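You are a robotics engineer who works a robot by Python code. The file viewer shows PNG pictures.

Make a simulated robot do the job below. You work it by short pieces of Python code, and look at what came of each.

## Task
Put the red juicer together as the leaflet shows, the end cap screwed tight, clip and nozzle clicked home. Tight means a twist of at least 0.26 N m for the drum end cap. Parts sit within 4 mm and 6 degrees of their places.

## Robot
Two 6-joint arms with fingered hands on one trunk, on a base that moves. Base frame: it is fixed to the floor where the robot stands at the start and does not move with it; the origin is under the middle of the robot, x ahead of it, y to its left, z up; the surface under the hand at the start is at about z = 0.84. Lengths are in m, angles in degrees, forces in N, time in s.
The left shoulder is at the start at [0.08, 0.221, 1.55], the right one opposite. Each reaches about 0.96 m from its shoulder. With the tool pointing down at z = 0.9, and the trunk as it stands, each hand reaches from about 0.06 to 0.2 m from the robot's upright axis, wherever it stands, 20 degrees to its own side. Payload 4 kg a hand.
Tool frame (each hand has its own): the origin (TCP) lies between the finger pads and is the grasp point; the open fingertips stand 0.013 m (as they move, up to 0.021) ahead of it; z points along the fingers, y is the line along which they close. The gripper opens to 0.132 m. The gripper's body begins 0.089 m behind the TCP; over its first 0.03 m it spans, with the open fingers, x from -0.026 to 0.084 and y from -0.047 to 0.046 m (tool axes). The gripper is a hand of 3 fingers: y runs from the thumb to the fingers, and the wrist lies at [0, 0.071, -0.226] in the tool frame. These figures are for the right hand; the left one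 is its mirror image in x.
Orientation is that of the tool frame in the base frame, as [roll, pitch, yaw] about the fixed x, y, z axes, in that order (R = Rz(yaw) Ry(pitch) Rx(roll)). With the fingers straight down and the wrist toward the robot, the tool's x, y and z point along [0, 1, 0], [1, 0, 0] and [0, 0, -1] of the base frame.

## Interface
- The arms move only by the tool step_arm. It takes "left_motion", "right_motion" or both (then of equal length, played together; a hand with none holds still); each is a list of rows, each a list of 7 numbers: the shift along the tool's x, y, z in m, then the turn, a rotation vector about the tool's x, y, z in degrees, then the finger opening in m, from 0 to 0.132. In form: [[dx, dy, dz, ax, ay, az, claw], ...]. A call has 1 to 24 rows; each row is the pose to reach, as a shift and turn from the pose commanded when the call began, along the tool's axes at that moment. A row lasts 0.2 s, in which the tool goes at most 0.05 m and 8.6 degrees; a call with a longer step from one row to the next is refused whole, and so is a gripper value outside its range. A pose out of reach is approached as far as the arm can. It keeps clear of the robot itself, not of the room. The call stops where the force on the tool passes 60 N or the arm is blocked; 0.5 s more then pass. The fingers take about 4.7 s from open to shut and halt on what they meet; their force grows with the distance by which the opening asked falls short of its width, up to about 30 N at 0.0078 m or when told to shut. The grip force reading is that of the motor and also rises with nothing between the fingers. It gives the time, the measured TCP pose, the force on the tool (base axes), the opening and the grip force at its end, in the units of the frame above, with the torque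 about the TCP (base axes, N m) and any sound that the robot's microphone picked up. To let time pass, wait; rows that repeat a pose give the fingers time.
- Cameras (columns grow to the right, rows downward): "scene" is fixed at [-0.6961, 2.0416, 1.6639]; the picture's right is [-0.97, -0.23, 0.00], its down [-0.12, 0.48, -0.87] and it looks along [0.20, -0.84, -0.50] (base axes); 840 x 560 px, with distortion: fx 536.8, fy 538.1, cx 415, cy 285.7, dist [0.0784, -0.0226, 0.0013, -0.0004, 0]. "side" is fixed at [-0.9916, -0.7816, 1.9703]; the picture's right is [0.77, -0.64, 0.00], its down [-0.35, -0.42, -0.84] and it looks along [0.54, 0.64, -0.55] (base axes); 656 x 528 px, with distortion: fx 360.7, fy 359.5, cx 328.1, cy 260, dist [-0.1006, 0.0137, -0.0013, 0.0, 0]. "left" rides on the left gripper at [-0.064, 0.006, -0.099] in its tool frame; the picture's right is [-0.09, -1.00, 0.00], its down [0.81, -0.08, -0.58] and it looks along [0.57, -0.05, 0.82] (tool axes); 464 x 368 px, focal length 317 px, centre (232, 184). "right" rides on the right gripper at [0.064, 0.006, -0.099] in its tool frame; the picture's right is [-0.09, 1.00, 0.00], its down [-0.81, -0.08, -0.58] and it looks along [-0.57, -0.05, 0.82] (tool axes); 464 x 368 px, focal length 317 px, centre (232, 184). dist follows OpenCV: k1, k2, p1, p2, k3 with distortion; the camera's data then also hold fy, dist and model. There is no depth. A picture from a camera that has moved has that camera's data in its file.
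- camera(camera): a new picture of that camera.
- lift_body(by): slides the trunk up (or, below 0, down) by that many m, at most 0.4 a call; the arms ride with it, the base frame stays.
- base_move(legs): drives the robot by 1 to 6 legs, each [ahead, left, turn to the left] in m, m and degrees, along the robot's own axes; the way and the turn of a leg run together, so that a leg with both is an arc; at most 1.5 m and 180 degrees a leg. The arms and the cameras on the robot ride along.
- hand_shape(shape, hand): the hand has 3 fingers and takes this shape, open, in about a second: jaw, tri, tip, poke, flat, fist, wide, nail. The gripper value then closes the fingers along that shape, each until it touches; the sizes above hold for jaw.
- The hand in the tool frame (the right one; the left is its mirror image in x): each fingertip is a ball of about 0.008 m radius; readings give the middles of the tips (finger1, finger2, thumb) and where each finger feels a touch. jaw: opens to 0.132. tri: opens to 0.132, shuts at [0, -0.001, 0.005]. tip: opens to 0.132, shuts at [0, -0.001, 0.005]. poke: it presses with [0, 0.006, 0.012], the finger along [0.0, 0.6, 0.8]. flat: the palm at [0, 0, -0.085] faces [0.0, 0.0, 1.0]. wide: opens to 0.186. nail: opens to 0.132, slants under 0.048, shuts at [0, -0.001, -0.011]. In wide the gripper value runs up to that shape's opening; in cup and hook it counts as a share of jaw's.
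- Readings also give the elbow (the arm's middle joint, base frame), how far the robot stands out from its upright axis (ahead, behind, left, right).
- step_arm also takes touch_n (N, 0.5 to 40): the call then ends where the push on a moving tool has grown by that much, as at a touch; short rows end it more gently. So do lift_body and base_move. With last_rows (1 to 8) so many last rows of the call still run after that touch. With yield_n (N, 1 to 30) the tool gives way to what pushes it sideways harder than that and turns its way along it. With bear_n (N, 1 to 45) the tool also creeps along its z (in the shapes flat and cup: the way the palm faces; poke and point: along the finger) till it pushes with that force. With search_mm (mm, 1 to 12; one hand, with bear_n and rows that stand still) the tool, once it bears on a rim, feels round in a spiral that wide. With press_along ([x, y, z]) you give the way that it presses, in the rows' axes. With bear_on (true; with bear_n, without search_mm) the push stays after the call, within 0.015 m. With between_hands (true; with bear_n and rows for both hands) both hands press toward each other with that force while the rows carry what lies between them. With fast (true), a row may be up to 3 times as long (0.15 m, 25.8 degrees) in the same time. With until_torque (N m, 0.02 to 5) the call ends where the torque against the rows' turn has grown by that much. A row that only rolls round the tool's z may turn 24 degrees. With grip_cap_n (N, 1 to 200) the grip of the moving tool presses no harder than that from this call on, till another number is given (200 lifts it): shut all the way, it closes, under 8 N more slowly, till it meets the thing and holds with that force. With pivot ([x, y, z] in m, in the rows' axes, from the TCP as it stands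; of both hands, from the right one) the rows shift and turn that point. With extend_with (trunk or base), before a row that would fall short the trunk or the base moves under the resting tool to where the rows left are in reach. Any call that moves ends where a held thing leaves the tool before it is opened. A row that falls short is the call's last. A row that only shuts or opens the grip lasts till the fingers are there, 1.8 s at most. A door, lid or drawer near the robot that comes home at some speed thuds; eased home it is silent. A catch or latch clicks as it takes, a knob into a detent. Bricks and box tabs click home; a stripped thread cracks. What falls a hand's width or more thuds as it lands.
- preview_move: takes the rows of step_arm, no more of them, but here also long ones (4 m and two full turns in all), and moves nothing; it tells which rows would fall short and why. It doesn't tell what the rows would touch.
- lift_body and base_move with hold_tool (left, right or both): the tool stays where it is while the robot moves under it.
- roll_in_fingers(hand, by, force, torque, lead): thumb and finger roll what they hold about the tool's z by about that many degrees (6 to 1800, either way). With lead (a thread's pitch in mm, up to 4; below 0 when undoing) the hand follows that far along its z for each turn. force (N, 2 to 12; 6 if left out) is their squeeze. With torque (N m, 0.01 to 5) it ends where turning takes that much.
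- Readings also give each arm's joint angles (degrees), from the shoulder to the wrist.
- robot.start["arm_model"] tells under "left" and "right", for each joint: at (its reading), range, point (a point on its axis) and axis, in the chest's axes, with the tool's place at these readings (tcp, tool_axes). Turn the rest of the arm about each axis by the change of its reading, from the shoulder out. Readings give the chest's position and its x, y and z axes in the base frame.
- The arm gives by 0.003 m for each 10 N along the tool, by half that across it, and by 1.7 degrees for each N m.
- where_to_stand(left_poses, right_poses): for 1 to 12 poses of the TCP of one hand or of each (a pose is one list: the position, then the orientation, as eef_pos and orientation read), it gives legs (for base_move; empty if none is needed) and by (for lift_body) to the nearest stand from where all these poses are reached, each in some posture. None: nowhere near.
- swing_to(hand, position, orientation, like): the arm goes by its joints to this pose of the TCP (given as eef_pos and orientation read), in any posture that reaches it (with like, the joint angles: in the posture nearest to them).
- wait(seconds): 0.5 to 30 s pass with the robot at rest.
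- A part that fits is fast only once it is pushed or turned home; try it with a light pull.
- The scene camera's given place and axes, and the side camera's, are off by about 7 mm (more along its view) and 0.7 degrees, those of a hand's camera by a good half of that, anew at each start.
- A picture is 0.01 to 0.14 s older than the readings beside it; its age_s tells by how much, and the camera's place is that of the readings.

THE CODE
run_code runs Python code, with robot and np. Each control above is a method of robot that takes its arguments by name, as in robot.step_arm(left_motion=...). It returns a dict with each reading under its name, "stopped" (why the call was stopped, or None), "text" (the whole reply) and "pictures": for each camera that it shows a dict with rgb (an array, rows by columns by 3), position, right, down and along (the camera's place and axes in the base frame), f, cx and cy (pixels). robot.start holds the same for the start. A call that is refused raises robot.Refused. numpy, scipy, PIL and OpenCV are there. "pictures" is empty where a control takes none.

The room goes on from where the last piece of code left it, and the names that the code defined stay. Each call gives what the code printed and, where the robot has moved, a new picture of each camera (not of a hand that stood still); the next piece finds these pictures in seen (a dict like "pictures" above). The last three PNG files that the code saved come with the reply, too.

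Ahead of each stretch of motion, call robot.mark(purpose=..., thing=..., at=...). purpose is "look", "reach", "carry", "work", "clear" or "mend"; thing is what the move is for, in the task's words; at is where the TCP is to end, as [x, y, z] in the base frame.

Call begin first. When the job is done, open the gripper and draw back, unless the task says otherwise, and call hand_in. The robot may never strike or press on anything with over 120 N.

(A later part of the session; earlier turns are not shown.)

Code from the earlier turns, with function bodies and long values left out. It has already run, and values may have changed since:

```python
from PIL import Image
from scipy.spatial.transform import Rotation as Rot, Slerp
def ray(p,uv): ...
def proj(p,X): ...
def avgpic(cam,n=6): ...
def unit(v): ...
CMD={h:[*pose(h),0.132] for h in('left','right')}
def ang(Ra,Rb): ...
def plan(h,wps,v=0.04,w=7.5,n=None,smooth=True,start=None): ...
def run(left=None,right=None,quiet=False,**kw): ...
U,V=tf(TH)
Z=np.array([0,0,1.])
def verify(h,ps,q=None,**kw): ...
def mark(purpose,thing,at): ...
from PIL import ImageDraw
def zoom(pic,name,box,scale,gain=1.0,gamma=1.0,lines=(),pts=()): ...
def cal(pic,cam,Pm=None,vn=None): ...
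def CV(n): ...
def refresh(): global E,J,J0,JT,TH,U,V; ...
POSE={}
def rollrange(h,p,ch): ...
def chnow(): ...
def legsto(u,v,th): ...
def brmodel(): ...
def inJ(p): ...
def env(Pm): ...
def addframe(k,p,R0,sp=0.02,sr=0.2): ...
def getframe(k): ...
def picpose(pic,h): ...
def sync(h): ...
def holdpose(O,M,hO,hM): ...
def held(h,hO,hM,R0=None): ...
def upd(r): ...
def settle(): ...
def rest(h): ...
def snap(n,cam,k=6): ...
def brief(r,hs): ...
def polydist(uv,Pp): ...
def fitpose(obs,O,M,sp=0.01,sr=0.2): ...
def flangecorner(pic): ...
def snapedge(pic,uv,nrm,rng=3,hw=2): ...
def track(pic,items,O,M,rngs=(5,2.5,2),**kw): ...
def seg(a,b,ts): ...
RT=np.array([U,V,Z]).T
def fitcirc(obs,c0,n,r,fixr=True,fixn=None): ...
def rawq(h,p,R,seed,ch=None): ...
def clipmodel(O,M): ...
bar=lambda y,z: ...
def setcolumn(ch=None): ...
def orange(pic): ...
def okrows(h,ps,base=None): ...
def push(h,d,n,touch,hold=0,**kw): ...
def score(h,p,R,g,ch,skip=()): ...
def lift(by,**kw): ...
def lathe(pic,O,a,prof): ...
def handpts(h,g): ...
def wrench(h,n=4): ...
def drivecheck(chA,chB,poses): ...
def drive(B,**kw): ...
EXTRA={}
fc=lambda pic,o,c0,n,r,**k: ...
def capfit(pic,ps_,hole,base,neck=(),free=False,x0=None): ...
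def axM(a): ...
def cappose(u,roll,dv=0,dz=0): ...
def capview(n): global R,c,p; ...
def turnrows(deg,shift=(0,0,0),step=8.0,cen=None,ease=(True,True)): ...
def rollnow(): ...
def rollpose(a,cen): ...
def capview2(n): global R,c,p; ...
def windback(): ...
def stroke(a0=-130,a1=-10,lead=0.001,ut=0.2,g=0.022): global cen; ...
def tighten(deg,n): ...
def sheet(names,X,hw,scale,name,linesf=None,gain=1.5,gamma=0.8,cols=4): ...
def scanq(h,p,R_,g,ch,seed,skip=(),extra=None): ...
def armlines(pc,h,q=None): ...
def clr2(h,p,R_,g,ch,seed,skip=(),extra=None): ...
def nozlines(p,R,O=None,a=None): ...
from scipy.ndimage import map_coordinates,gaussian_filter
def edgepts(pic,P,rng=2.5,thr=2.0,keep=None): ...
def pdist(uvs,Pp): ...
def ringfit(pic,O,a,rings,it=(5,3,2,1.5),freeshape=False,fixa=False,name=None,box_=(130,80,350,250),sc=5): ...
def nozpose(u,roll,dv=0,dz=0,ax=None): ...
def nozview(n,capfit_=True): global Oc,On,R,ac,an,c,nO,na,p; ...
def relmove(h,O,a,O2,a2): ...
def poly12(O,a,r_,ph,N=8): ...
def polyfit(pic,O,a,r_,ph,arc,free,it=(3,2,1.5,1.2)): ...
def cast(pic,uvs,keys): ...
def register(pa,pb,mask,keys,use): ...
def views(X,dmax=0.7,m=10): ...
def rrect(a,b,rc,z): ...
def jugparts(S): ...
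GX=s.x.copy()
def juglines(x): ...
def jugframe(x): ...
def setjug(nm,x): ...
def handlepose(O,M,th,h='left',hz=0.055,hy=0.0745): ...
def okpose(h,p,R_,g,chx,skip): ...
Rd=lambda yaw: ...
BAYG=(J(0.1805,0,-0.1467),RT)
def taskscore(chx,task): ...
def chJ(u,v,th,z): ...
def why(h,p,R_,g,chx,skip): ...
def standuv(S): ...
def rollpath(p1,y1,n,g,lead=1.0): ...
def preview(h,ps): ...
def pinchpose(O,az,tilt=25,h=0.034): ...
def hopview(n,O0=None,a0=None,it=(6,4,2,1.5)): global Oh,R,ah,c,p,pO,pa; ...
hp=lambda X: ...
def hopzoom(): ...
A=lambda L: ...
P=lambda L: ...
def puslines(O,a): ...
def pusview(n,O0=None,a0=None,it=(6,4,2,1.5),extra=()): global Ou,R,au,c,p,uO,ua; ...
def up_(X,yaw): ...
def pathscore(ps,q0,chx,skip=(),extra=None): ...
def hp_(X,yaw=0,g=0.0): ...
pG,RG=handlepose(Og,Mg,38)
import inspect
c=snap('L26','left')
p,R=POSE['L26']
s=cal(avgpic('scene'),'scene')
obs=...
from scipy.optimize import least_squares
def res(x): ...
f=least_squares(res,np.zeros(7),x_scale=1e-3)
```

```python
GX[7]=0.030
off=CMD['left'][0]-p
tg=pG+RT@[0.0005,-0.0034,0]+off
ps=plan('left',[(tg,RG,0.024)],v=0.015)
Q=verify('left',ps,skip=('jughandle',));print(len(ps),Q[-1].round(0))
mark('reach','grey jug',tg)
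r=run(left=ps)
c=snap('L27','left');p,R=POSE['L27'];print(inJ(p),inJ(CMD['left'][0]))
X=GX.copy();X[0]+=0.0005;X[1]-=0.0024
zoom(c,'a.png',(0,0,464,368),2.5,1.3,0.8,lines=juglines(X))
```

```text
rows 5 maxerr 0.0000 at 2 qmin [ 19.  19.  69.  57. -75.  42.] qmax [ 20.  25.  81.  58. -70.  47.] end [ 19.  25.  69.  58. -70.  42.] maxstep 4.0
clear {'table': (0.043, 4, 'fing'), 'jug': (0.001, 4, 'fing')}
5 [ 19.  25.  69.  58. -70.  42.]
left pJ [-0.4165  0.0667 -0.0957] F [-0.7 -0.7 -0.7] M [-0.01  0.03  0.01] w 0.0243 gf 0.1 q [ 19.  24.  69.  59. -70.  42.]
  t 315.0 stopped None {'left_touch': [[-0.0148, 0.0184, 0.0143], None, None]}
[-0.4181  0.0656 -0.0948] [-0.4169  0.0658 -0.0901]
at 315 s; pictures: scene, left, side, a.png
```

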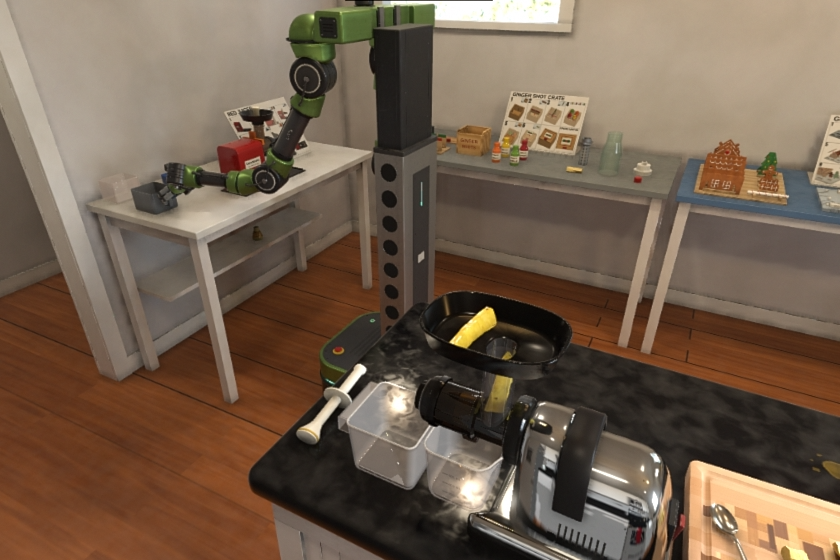

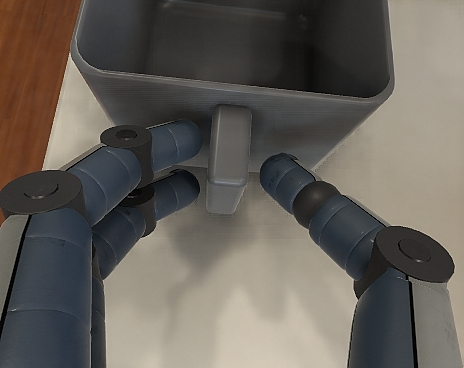

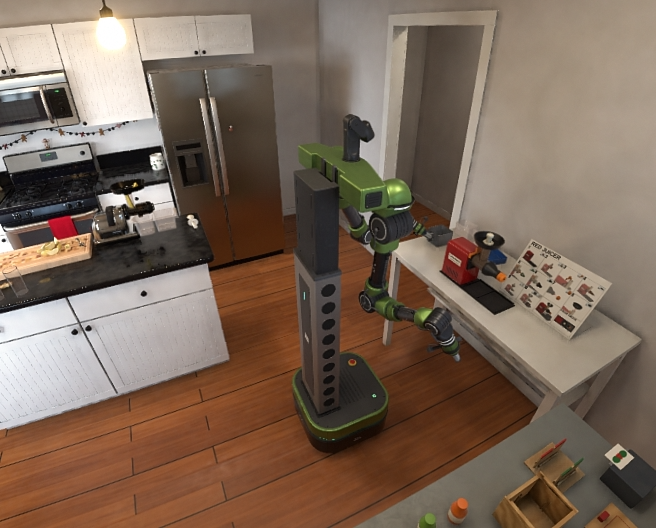

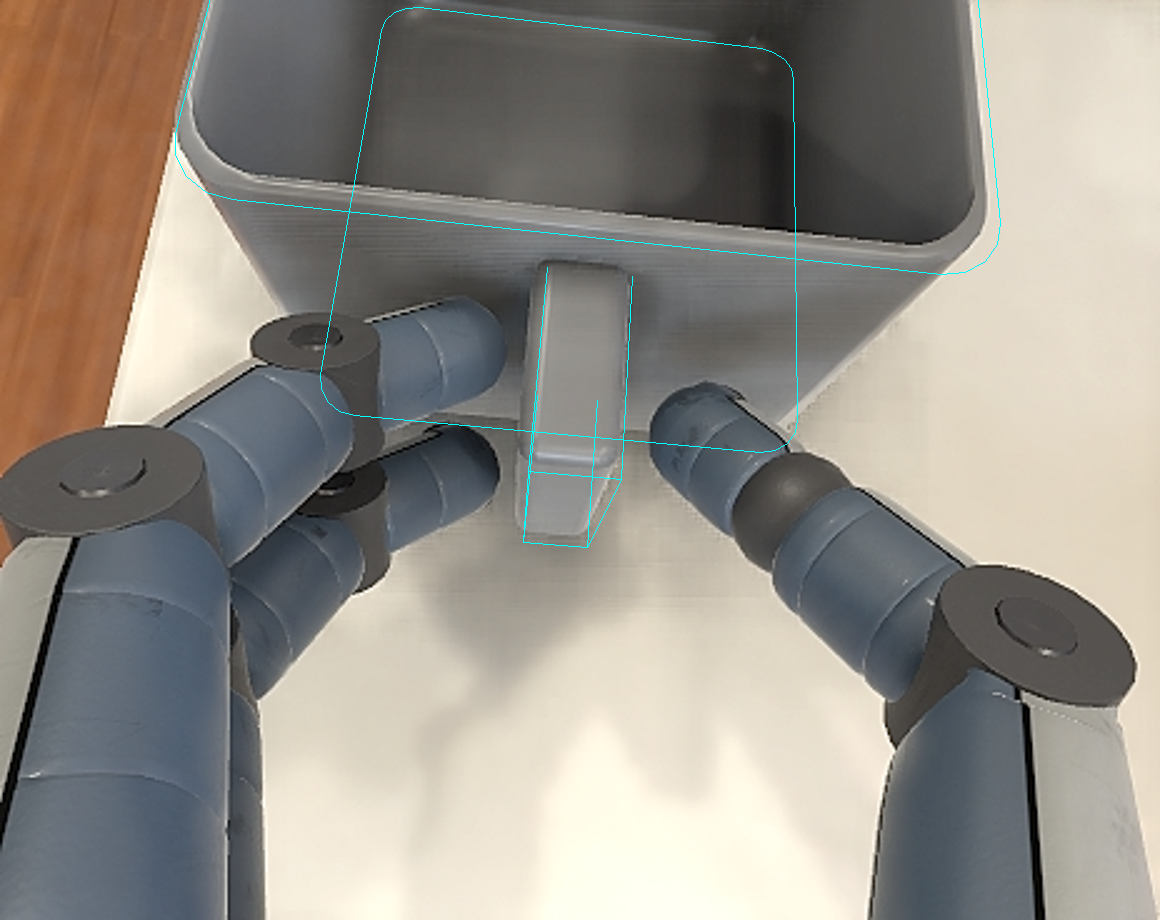

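```python
p0,R0,g=CMD['left']
r=run(left=[(p0-0.0005*V,R0,0.0)]*2);print(r['left_fingertips'],r.get('left_touch'))
c=snap('L28','left');p,R=POSE['L28'];print(inJ(p),inJ(CMD['left'][0]))
zoom(c,'a.png',(0,0,464,368),2.5,1.3,0.8)
```

```text
left pJ [-0.4167  0.0653 -0.0952] F [0.2 0.  0.1] M [0.03 0.02 0.  ] w 0.0113 gf 29.6 q [ 19.  24.  69.  58. -70.  42.]
  t 316.4 stopped None {'left_touch': [[-0.0106, 0.0076, 0.0055], [0.0123, 0.0072, 0.0049], [0.0001, -0.0069, 0.0032]]}
[[-0.0115, 0.0122, 0.0051], [0.0123, 0.0123, 0.0044], [0.0001, -0.0129, 0.0021]] [[-0.0106, 0.0076, 0.0055], [0.0123, 0.0072, 0.0049], [0.0001, -0.0069, 0.0032]]
[-0.4172  0.0645 -0.0953] [-0.4169  0.0653 -0.0901]
at 316 s; pictures: scene, left, side, a.png
```

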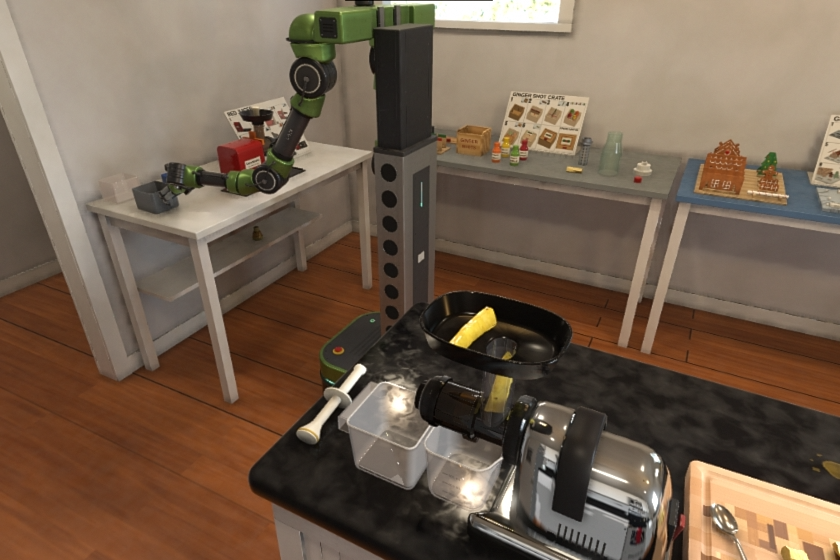

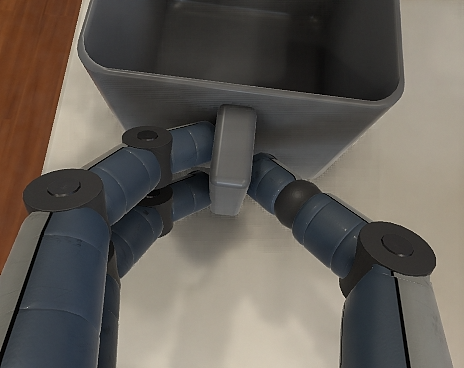

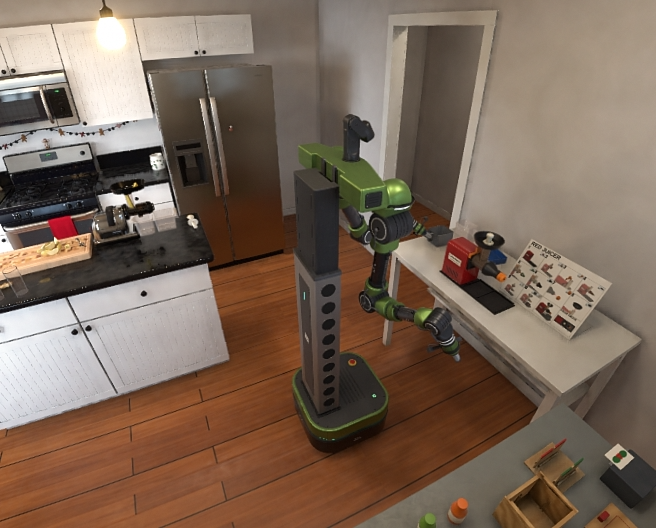

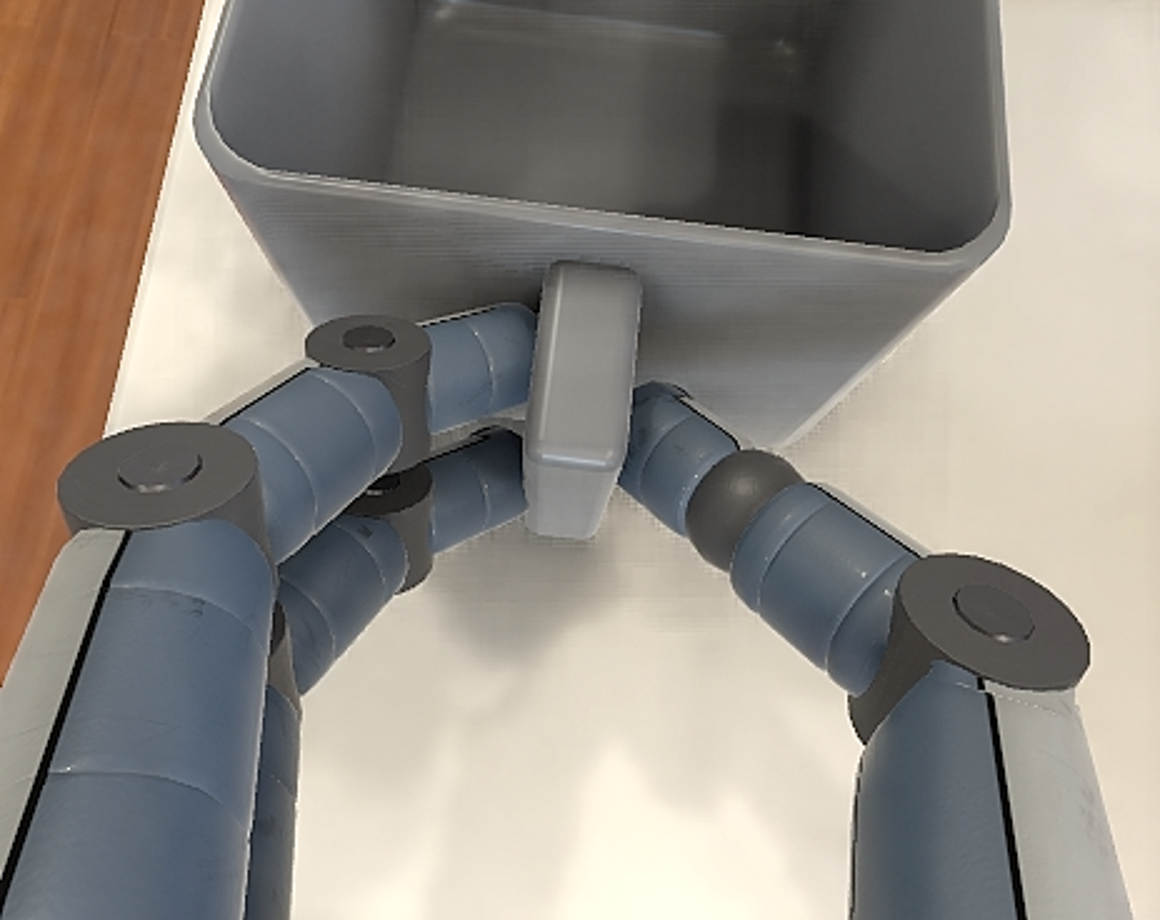

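```python
obs={'rim':[(194,115),(198,90),(212,35),(221,3),(998,5),(1005,100),(1010,180),(1011,215)],
'in':[(230,8),(216,60),(211,100),(222,140),(262,168),(350,180),(500,198),(700,224),(900,249),(935,252),(975,238),(997,200),(994,120),(986,20)],
'base':[(500,416),(780,447)],
'ht':[(535,330),(526,430),(640,320),(630,430),(570,468)],
'hb':[(545,536),(580,539)]}
def jp2(S,t,rr):
    P=jugparts(S);a,b,H=S[:3];P['rim']=rrect(a,b,rr,H-0.001);P['base']=rrect(a,b,rr,0.001);P['in']=rrect(a-t,b-t,rr-t,H-0.0003);return P
def sil(pic,O,M,a,b,rr,H,sx):
    # silhouette line of the near corner (sx=+-1)
    cc=np.array([sx*(a-rr),-(b-rr)]);cam=M.T@(np.array(pic['position'])-O);d=cam[:2]-cc;L=np.linalg.norm(d);th=np.arctan2(d[1],d[0])+sx*np.arccos(rr/L)
    q=cc+rr*np.array([np.cos(th),np.sin(th)]);return O+np.array([[*q,0],[*q,H]])@M.T
so={-1:[(215,172),(260,247),(305,322)],1:[(985,262),(900,340),(810,425)]}
def mk(x):
    X=GX.copy();X[0]+=x[0];X[1]+=x[1];X[2]+=x[3];X[3:]+=x[4:11];O,M=jugframe(X);return X,O+Z*x[2],M,0.0025+x[11],0.012+x[12]
def res(x):
    X,O,M,t,rr=mk(x);P=jp2(X[3:],t,rr);out=[]
    for k,v in obs.items(): out+=list(pdist(np.array(v)/2.5,proj(c,O+P[k]@M.T)))
    for sx,v in so.items(): out+=list(pdist(np.array(v)/2.5,proj(c,sil(c,O,M,X[3],X[4],rr,X[5],sx))))
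    out+=list((proj(c,O+M@[0,-X[4],X[9]])[0]-np.array([593,264])/2.5))
    return np.r_[out,x[:2]/0.006,x[2]/0.001,x[3]/0.004,x[4:11]/0.001,x[11]/0.001,x[12]/0.004]
f=least_squares(res,np.zeros(13),x_scale=1e-3);print(f.x.round(4),f.fun.round(1))
X,O,M,t,rr=mk(f.x);print(X,t,rr)
zoom(c,'a.png',(0,0,464,368),2.5,1.3,0.8,lines=[O+v@M.T for v in jp2(X[3:],t,rr).values()])
```

```text
[ 0.0043 -0.0018 -0.     -0.0018  0.0007  0.      0.0001  0.0009  0.0004  0.0002 -0.001  -0.0002  0.0008] [-0.5 -1.5 -0.7 -0.5  0.3  0.6  0.4  0.9  1.1  0.7 -0.8 -0.3  1.7  1.1  0.3 -0.1 -0.8 -0.9 -2.1 -0.1  0.5 -0.2 -1.6  0.8  1.6  0.2 -0.6 -0.9  0.4 -0.  -0.4
 -0.7  0.2  1.   0.7  0.6  1.1  1.6  0.1  0.7 -0.3 -0.  -0.5  0.7  0.   0.1  0.9  0.4  0.2 -1.  -0.2  0.2]
[-0.4127  0.1426 -0.0028  0.0564  0.0583  0.0836  0.007   0.0304  0.0252  0.0738] 0.0022989597301180963 0.012764589010318192
at 316 s; pictures: a.png
```

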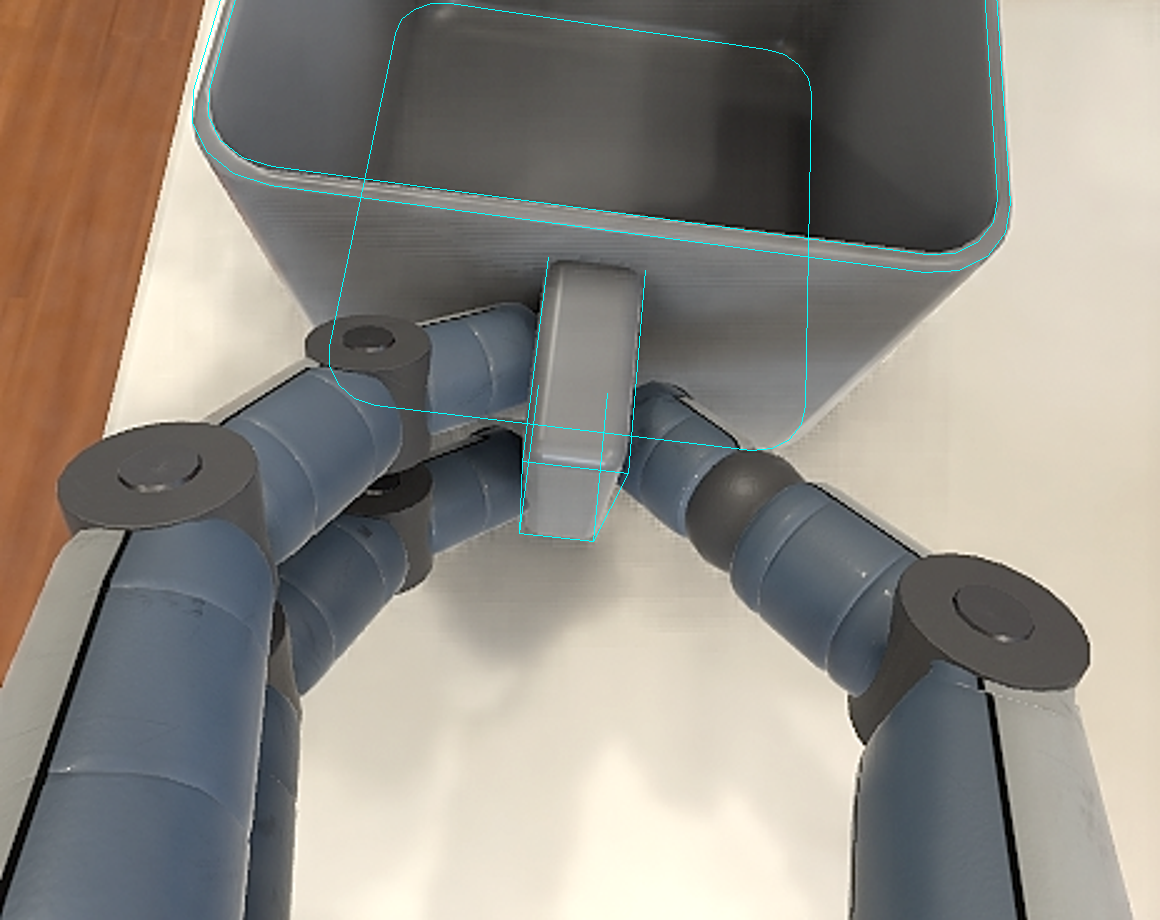

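```python
GS=X[3:].copy();Gt,Gr=t,rr
JT=[R.T@(O-p),R.T@M]
def dens(P,d=0.002):
    out=[]
    for a,b in zip(P[:-1],P[1:]):
        n=max(1,int(np.linalg.norm(b-a)/d));out+=[a+(b-a)*i/n for i in range(n)]
    return np.array(out)
def inside(pic,P,m=4):
    uv=proj(pic,P);return (uv[:,0]>m)&(uv[:,0]<464-m)&(uv[:,1]>m)&(uv[:,1]<368-m)
def jtrack(pic,p,R,JT,S,t,rr,rng=4,keys=('in',)):
    P=jp2(S,t,rr);x=np.zeros(6)
    def fr(x): Q=Rot.from_rotvec(x[3:]).as_matrix();return p+R@(Q@(JT[0]-[0,0,.004])+[0,0,.004]+x[:3]),R@Q@JT[1]
    for it,rg in enumerate((rng,2.5,2)):
        O,M=fr(x);E={}
        for k in keys:
            W=O+dens(P[k])@M.T;E[k]=edgepts(pic,W,rg,4,inside(pic,W))
        def rs(x):
            O,M=fr(x);return np.r_[np.concatenate([pdist(E[k],proj(pic,O+P[k]@M.T)) for k in keys]),x[:3]/0.0003,x[3:]/0.05]
        x=least_squares(rs,x,loss='soft_l1',f_scale=0.5,x_scale=1e-3).x
    print('track shift',(x[:3]*1e3).round(1),'rot',np.degrees(x[3:]).round(2),'n',sum(len(e) for e in E.values()),'rms',np.sqrt(np.mean(rs(x)[:-6]**2)).round(2));return fr(x)
jtrack(c,p,R,JT,GS,Gt,Gr)
def jsph(JT,S):
    a,b,H=S[:3];P=np.array([[x,y,z] for x in(-a+.008,0,a-.008) for y in(-b+.008,0,b-.008) for z in(.008,H-.008)]);return np.c_[JT[0]+P@JT[1].T,np.full(len(P),.008)]
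EXTRA['left']=jsph(JT,GS)
off=CMD['left'][0]-p
def jpose(O,M=None):
    R_=(RT if M is None else M)@JT[1].T;return (O-R_@JT[0]+off,R_,0.0)
w=[jpose(O+0.02*Z-0.003*V,M),jpose(J(-0.395,0.10,-0.11))]
ps=plan('left',w,v=0.018)
Q=verify('left',ps,extra=EXTRA['left'],skip=('jug','jughandle'))
w2=[jpose(J(-0.26,-0.11,-0.11)),jpose(J(-0.17,-0.16,-0.11)),jpose(J(0.12,-0.16,-0.12)),jpose(J(0.1805,-0.145,-0.135))]
ps2=plan('left',w2,start=ps[-1]);Q2=verify('left',ps2,Q[-1],extra=EXTRA['left'],skip=('jug','jughandle'))
```

```text
track shift [-0.3 -0.   0.1] rot [-1.16 -1.46 -0.12] n 79 rms 0.44
rows 6 maxerr 0.0001 at 0 qmin [ 17.  16.  70.  54. -72.  43.] qmax [ 19.  24.  88.  58. -71.  55.] end [ 17.  16.  88.  54. -72.  55.] maxstep 5.0
clear {'table': (0.014, 0, 'held')}
rows 20 maxerr 0.0001 at 9 qmin [-62. -23.  81. -25. -73.  56.] qmax [ 17.  18. 129.  53. -42. 146.] end [-62.  18.  81. -25. -42. 146.] maxstep 11.0
clear {'table': (0.024, 19, 'held'), 'motor': (0.022, 8, 'held'), 'capd': (0.048, 19, 'held')}
at 316 s; pictures: none, as the robot has not moved
```

```python
mark('carry','grey jug',jpose(BAYG[0])[0])
r=run(left=ps)
c=snap('L29','left');p,R=POSE['L29'];print(inJ(p),inJ(CMD['left'][0]))
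jtrack(c,p,R,JT,GS,Gt,Gr)
O,M=p+R@JT[0],R@JT[1]
zoom(c,'a.png',(0,0,464,368),2.5,1.3,0.8,lines=[O+v@M.T for v in jp2(GS,Gt,Gr).values()])
```

```text
left pJ [-0.3961  0.0228 -0.0543] F [ 0.9 -0.2 -1.1] M [-0.04 -0.01  0.03] w 0.0114 gf 30.7 q [ 18.  16.  88.  54. -73.  55.]
  t 318.1 stopped None {'left_touch': [[-0.0124, 0.0069, 0.0053], [0.0118, 0.0074, 0.0049], [-0.0005, -0.0069, 0.003]]}
[-0.3954  0.0221 -0.0545] [-0.3954  0.0225 -0.0484]
track shift [-0.8 -0.1 -0.1] rot [ 1.24 -1.44 -1.37] n 74 rms 0.61
at 318 s; pictures: scene, left, side, a.png
```

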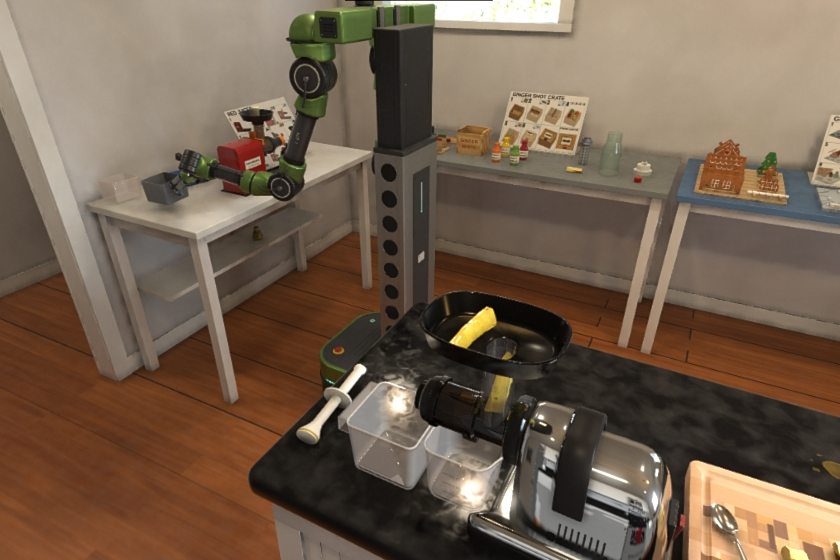

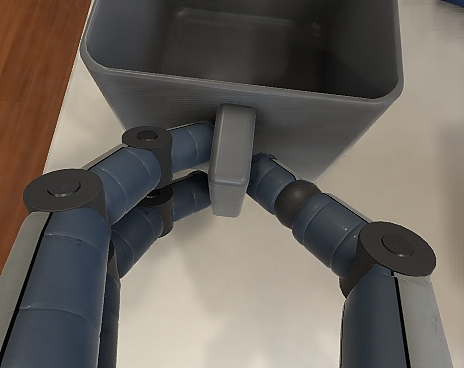

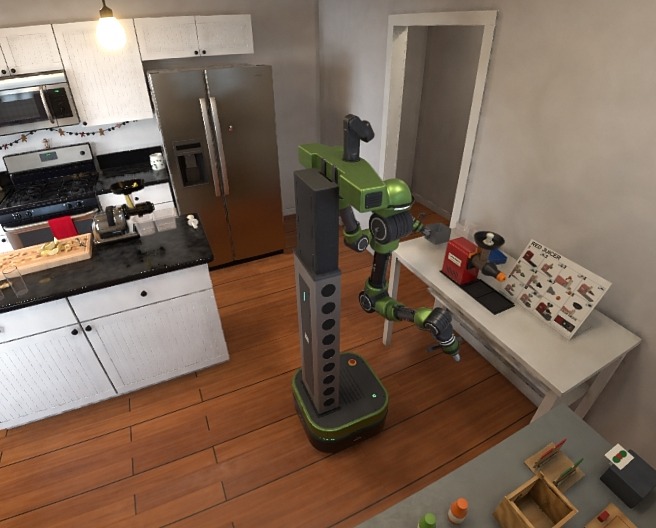

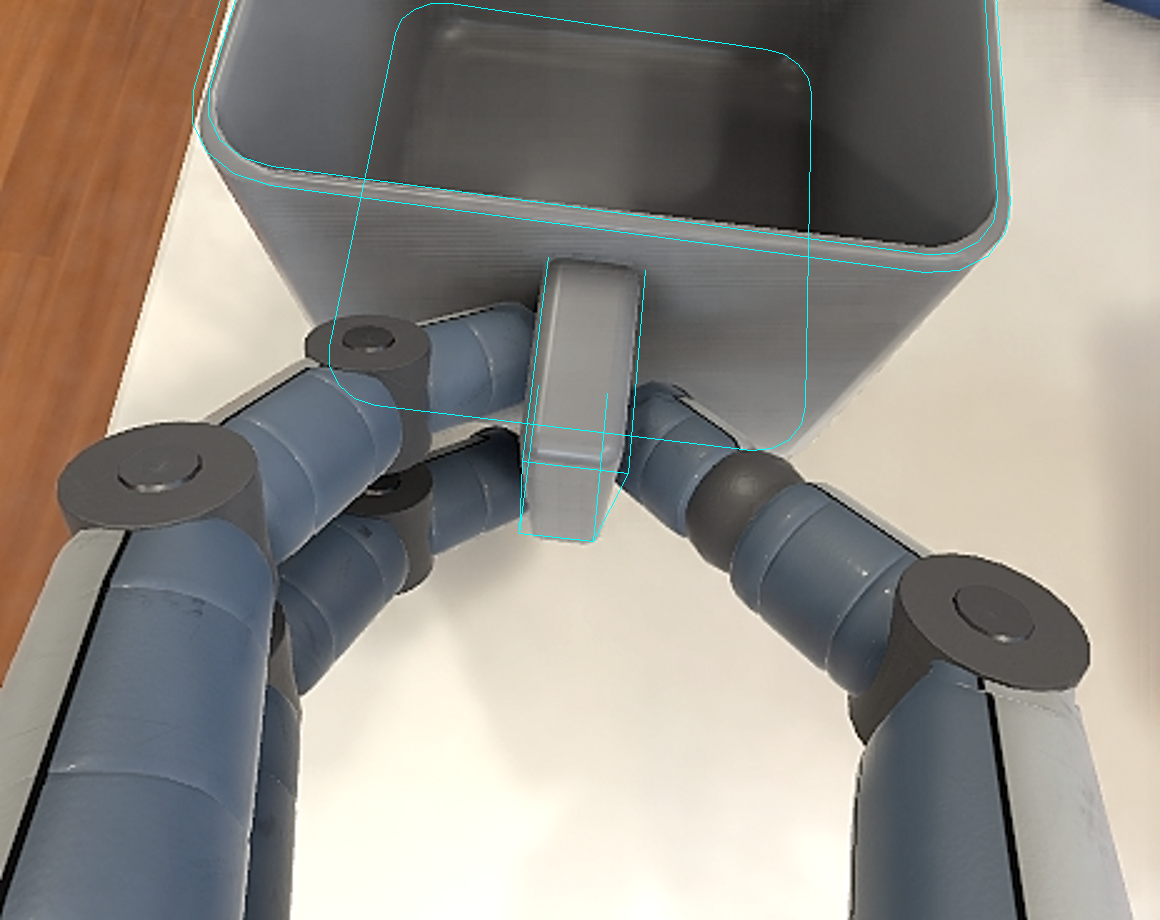

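```python
def edge_s(pic,uv,rng,pol=0,thr=3):
    "edges along a picture polyline, pol=+1: brighter on the side n"
    im=gaussian_filter(pic['rgb'].astype(float).mean(2),0.6);t=np.gradient(uv,axis=0);n=np.c_[t[:,1],-t[:,0]];n/=np.linalg.norm(n,axis=1)[:,None];t=np.c_[-n[:,1],n[:,0]]
    s=np.arange(-rng-0.5,rng+0.51,0.125);out=[]
    for a,nn,tt in zip(uv,n,t):
        if not(3<a[0]<461 and 3<a[1]<365): continue
        pr=0
        for k in(-1,0,1):
            q=a+s[:,None]*nn+k*tt-0.5;pr=pr+map_coordinates(im,[q[:,1],q[:,0]],order=1,mode='nearest')/3
        g=pr[8:]-pr[:-8];g=np.abs(g) if pol==0 else pol*g;j=g.argmax()
        if 0<j<len(g)-1 and g[j]>thr: out.append(a+s[j+4]*nn)
    return np.array(out).reshape(-1,2)
def seg(a,b,n=12): return np.linspace(np.array(a)/2.5,np.array(b)/2.5,n)
c0=CV('L28');p0_,R0_=POSE['L28'];O0,M0=p0_+R0_@JT[0],R0_@JT[1]
a,b,H,hw,hl,h0,h1=GS
# (picture segment, polarity, plane in jug frame: axis,value)
FE=[(seg((420,188),(890,249),24),-1,(2,H)),(seg((1009,170),(999,15)),0,(2,H-.001)),(seg((230,195),(295,305)),0,(1,-b+Gr*0.3)),(seg((970,277),(820,415)),0,(1,-b+Gr*0.3)),
    (seg((545,536),(582,539),6),0,(2,h0)),(seg((214,75),(228,15),6),-1,(2,H)),(seg((570,262),(625,267),6),-1,(2,h1)),(seg((536,330),(526,440),8),0,(2,h1-.002)),(seg((633,405),(627,455),6),0,(2,h1-.002))]
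def back(pic,uv,O,M,ax,val):
    out=[]
    for q in uv:
        d=ray(pic,q);d=d[1] if isinstance(d,tuple) else d;o=M.T@(np.array(pic['position'])-O);d=M.T@np.ravel(d);out.append(o+d*(val-o[ax])/d[ax])
    return np.array(out)
FM=[]
im=Image.fromarray(c0['rgb'].astype(np.uint8)).resize((1160,920),Image.BICUBIC);d=ImageDraw.Draw(im)
for uv,pol,(ax,val) in FE:
    E=edge_s(c0,uv,2.0,pol)
    for e in E: d.ellipse([e[0]*2.5-1,e[1]*2.5-1,e[0]*2.5+1,e[1]*2.5+1],fill=(0,255,0))
    if len(E)<3: print('few');continue
    P=back(c0,E,O0,M0,ax,val);m=P.mean(0);u_=np.linalg.svd(P-m)[2][0];L=np.array([m+u_*((P[0]-m)@u_),m+u_*((P[-1]-m)@u_)]);FM.append((L,pol,len(uv)));print(len(E),L.round(4).tolist())
im.save('a.png')
HL=back(c0,np.array([(440,14),(785,47)])/2.5,O0,M0,2,0.004)
def jtrack2(pic,p,R,FM,x0=None,hl_=None,rngs=(5,2.5,2)):
    x=np.zeros(6) if x0 is None else x0.copy()
    def fr(x): Q=Rot.from_rotvec(x[3:]).as_matrix();return p+R@(Q@(JT0[0]-[0,0,.004])+[0,0,.004]+x[:3]),R@Q@JT0[1]
    for rg in rngs:
        O,M=fr(x);E=[edge_s(pic,proj(pic,O+np.linspace(L[0],L[1],n)@M.T),rg,pol) for L,pol,n in FM]
        def rs(x):
            O,M=fr(x);o=[]
            for e,(L,_,_) in zip(E,FM):
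                if len(e): q=proj(pic,O+L@M.T);t=unit(q[1]-q[0]);o+=list((e-q[0])@[t[1],-t[0]])
            if hl_ is not None: o+=list((proj(pic,O+HL@M.T)-np.array(hl_)/2.5).ravel()*0.5)
            return np.r_[o,x[:3]/0.0005,x[3:]/0.05]
        x=least_squares(rs,x,loss='soft_l1',f_scale=0.5,x_scale=1e-3).x
    print('shift',(x[:3]*1e3).round(1),'rot',np.degrees(x[3:]).round(2),'n',[len(e) for e in E],'rms',np.sqrt(np.mean(rs(x)[:-6]**2)).round(2));O,M=fr(x)
    print('jug',inJ(O),'tilt J',np.degrees(Rot.from_matrix(RT.T@M).as_rotvec()).round(2));return O,M,x
JT0=[JT[0].copy(),JT[1].copy()]
jtrack2(c0,p0_,R0_,FM);jtrack2(c,p,R,FM);O,M,xj=jtrack2(c,p,R,FM,hl_=[(452,35),(790,60)])
```

```text
24 [[-0.0244, -0.0564, 0.0836], [0.0385, -0.056, 0.0836]]
12 [[0.0565, -0.0399, 0.0826], [0.0567, -0.012, 0.0826]]
12 [[-0.0534, -0.0545, 0.0728], [-0.0516, -0.0545, 0.0411]]
8 [[0.0534, -0.0545, 0.0772], [0.0524, -0.0545, 0.02]]
6 [[-0.0022, -0.0886, 0.0252], [0.0048, -0.0886, 0.0252]]
6 [[-0.0545, -0.0433, 0.0836], [-0.0544, -0.0334, 0.0836]]
3 [[-0.0039, -0.0589, 0.0738], [0.0024, -0.0589, 0.0738]]
7 [[-0.0074, -0.0688, 0.0718], [-0.0074, -0.0851, 0.0718]]
6 [[0.0069, -0.0782, 0.0718], [0.0068, -0.0855, 0.0718]]
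shift [ 0.  -0.   0.1] rot [-0.05 -0.13 -0.05] n [24, 12, 12, 12, 6, 6, 6, 7, 6] rms 0.45
jug [-0.4128  0.1428 -0.1516] tilt J [ 0.13 -0.01 -2.72]
shift [-0.2  0.2 -0.3] rot [ 0.69  1.33 -0.58] n [24, 12, 11, 12, 6, 6, 6, 8, 6] rms 0.7
jug [-0.3933  0.0986 -0.1127] tilt J [-1.62 -1.34 -0.2 ]
shift [-0.   0.2 -0.1] rot [ 0.93  1.55 -0.66] n [24, 12, 12, 12, 6, 4, 6, 8, 6] rms 0.74
jug [-0.3929  0.0985 -0.1132] tilt J [-1.83 -1.57 -0.34]
at 318 s; pictures: a.png
```

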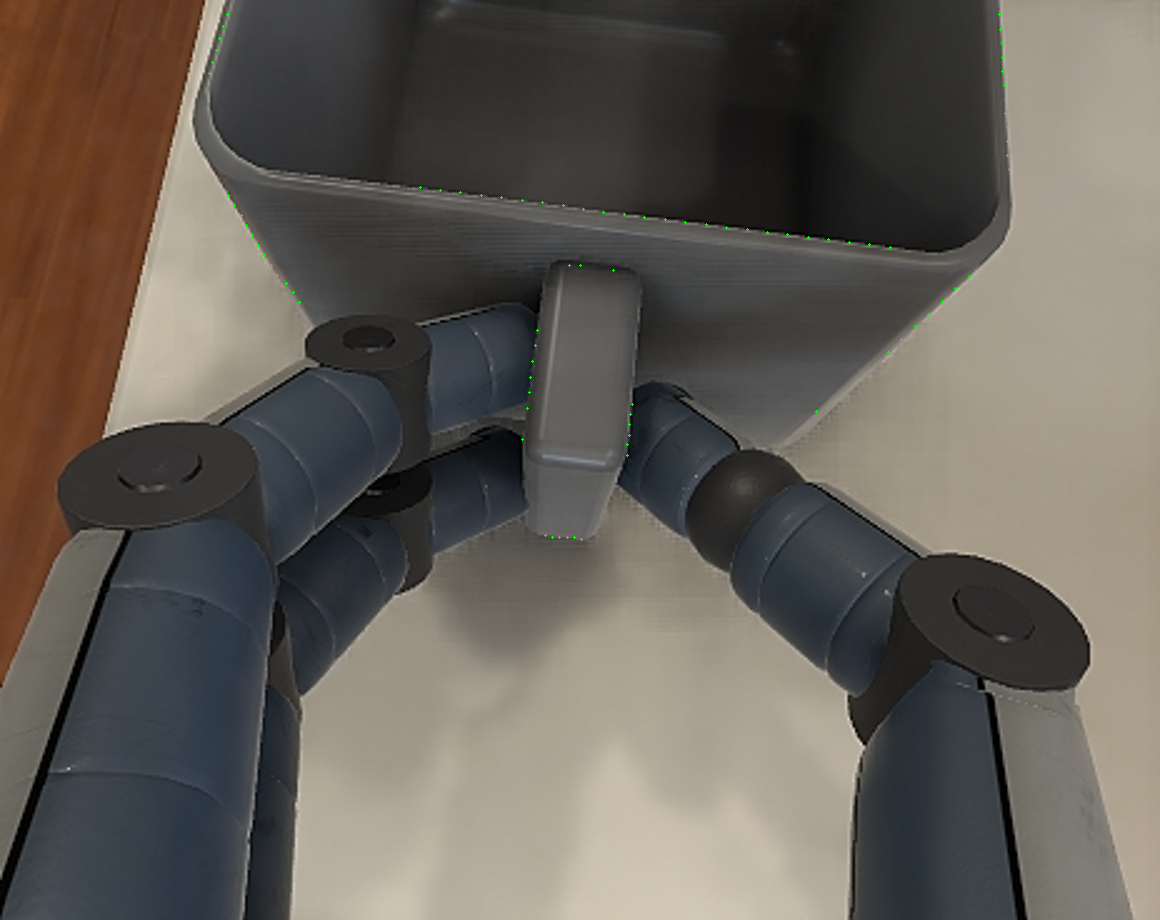

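```python
JT=[R.T@(O-p),R.T@M];EXTRA['left']=jsph(JT,GS)
Roff=CMD['left'][1]@R.T;print(np.degrees(Rot.from_matrix(Roff).as_rotvec()))
off=np.array([0,0,0.004])
w2=[jpose(J(-0.275,-0.11,-0.11)),jpose(J(-0.18,-0.16,-0.11)),jpose(J(0.11,-0.16,-0.12)),jpose(J(0.1805,-0.122,-0.131))]
ps2=plan('left',w2);Q2=verify('left',ps2,extra=EXTRA['left'],skip=('jug','jughandle'))
pe,Re,_=ps2[-1];T=lambda X:p+R@(Re.T@(X-pe+off))
for nm,X in(('ribL',J(0.0216,-0.061,-0.1407)),('front',J(0.05,-0.071,-0.1467)),('ribM',J(0.12,-0.061,-0.1407)),('motor',J(0,-0.061,-0.1467))): print(nm,proj(c,T(X))*2.5)
_=preview('left',ps2)
```

```text
[ 0.3194 -0.4167  0.0193]
rows 20 maxerr 0.0001 at 8 qmin [-61. -24.  79. -26. -72.  56.] qmax [ 17.  20. 129.  53. -41. 144.] end [-61.  20.  79. -26. -41. 144.] maxstep 11.0
clear {'table': (0.027, 19, 'held'), 'motor': (0.027, 8, 'held'), 'drum': (0.047, 18, 'held'), 'capd': (0.026, 19, 'held'), 'capn': (0.049, 19, 'held')}
ribL [[58.9183 -8.7437]]
front [[158.9893  48.5274]]
ribM [[403.4571  36.6012]]
motor [[-4.3537 -0.6855]]
every row is in reach
left fingertips at the last pose, as now bent (base frame): [[0.313, -0.21, 0.927], [0.299, -0.207, 0.908], [0.299, -0.233, 0.919]]
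at 318 s; pictures: scene, side
```

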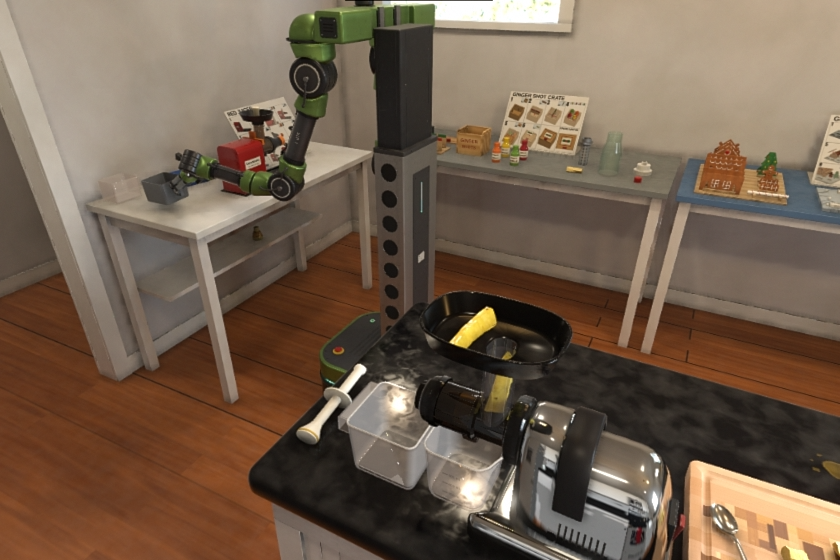

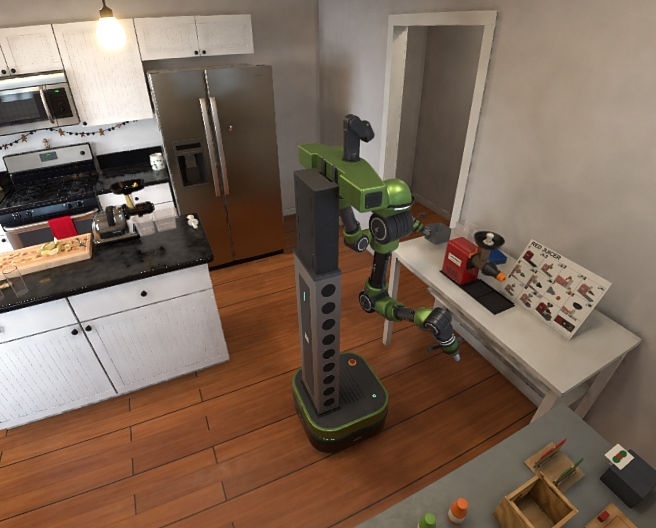

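```python
w2=[jpose(J(-0.275,-0.11,-0.11)),jpose(J(-0.18,-0.16,-0.11)),jpose(J(0.125,-0.16,-0.12)),jpose(J(0.1805,-0.108,-0.132))]
ps2=plan('left',w2);Q2=verify('left',ps2,extra=EXTRA['left'],skip=('jug','jughandle'))
r=run(left=ps2)
c=snap('L30','left');p,R=POSE['L30'];print(inJ(p),inJ(CMD['left'][0]))
O,M,xj=jtrack2(c,p,R,FM,xj)
PL=[np.array([J(-0.15,-0.071,-0.1467),J(0.25,-0.071,-0.1467)])]+[np.array([J(u0,0.06,-0.1407),J(u0,-0.061,-0.1407),J(u1,-0.061,-0.1407),J(u1,0.06,-0.1407)]) for u0,u1 in((0.0166,0.0216),(0.1173,0.1227),(0.238,0.243))]
zoom(c,'a.png',(0,0,464,368),2.5,1.3,0.7,lines=[O+v@M.T for v in jp2(GS,Gt,Gr).values()]+PL)
zoom(c,'b.png',(0,0,120,80),9,1.5,0.6)
```

```text
rows 20 maxerr 0.0001 at 8 qmin [-61. -24.  77. -24. -72.  56.] qmax [ 17.  21. 129.  53. -39. 143.] end [-59.  21.  77. -24. -39. 143.] maxstep 12.0
clear {'table': (0.026, 19, 'held'), 'motor': (0.029, 8, 'held'), 'drum': (0.039, 19, 'held'), 'capd': (0.014, 19, 'held'), 'capn': (0.038, 19, 'held')}
left pJ [ 0.1785 -0.1841 -0.074 ] F [ 0.2 -0.1 -1.3] M [-0.07 -0.02  0.  ] w 0.0114 gf 30.1 q [-59.  21.  78. -24. -40. 143.]
  t 323.5 stopped None {'left_touch': [[-0.0124, 0.0066, 0.0051], [0.0114, 0.0073, 0.0047], [-0.0003, -0.007, 0.003]]}
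[ 0.1779 -0.1851 -0.0732] [ 0.18   -0.1863 -0.0717]
shift [-0.   0.  -0.4] rot [ 1.65  2.21 -0.77] n [24, 12, 12, 10, 1, 6, 6, 8, 6] rms 0.66
jug [ 0.1798 -0.1081 -0.1307] tilt J [-1.08 -0.74 -0.45]
at 324 s; pictures: scene, left, side, a.png, b.png
```

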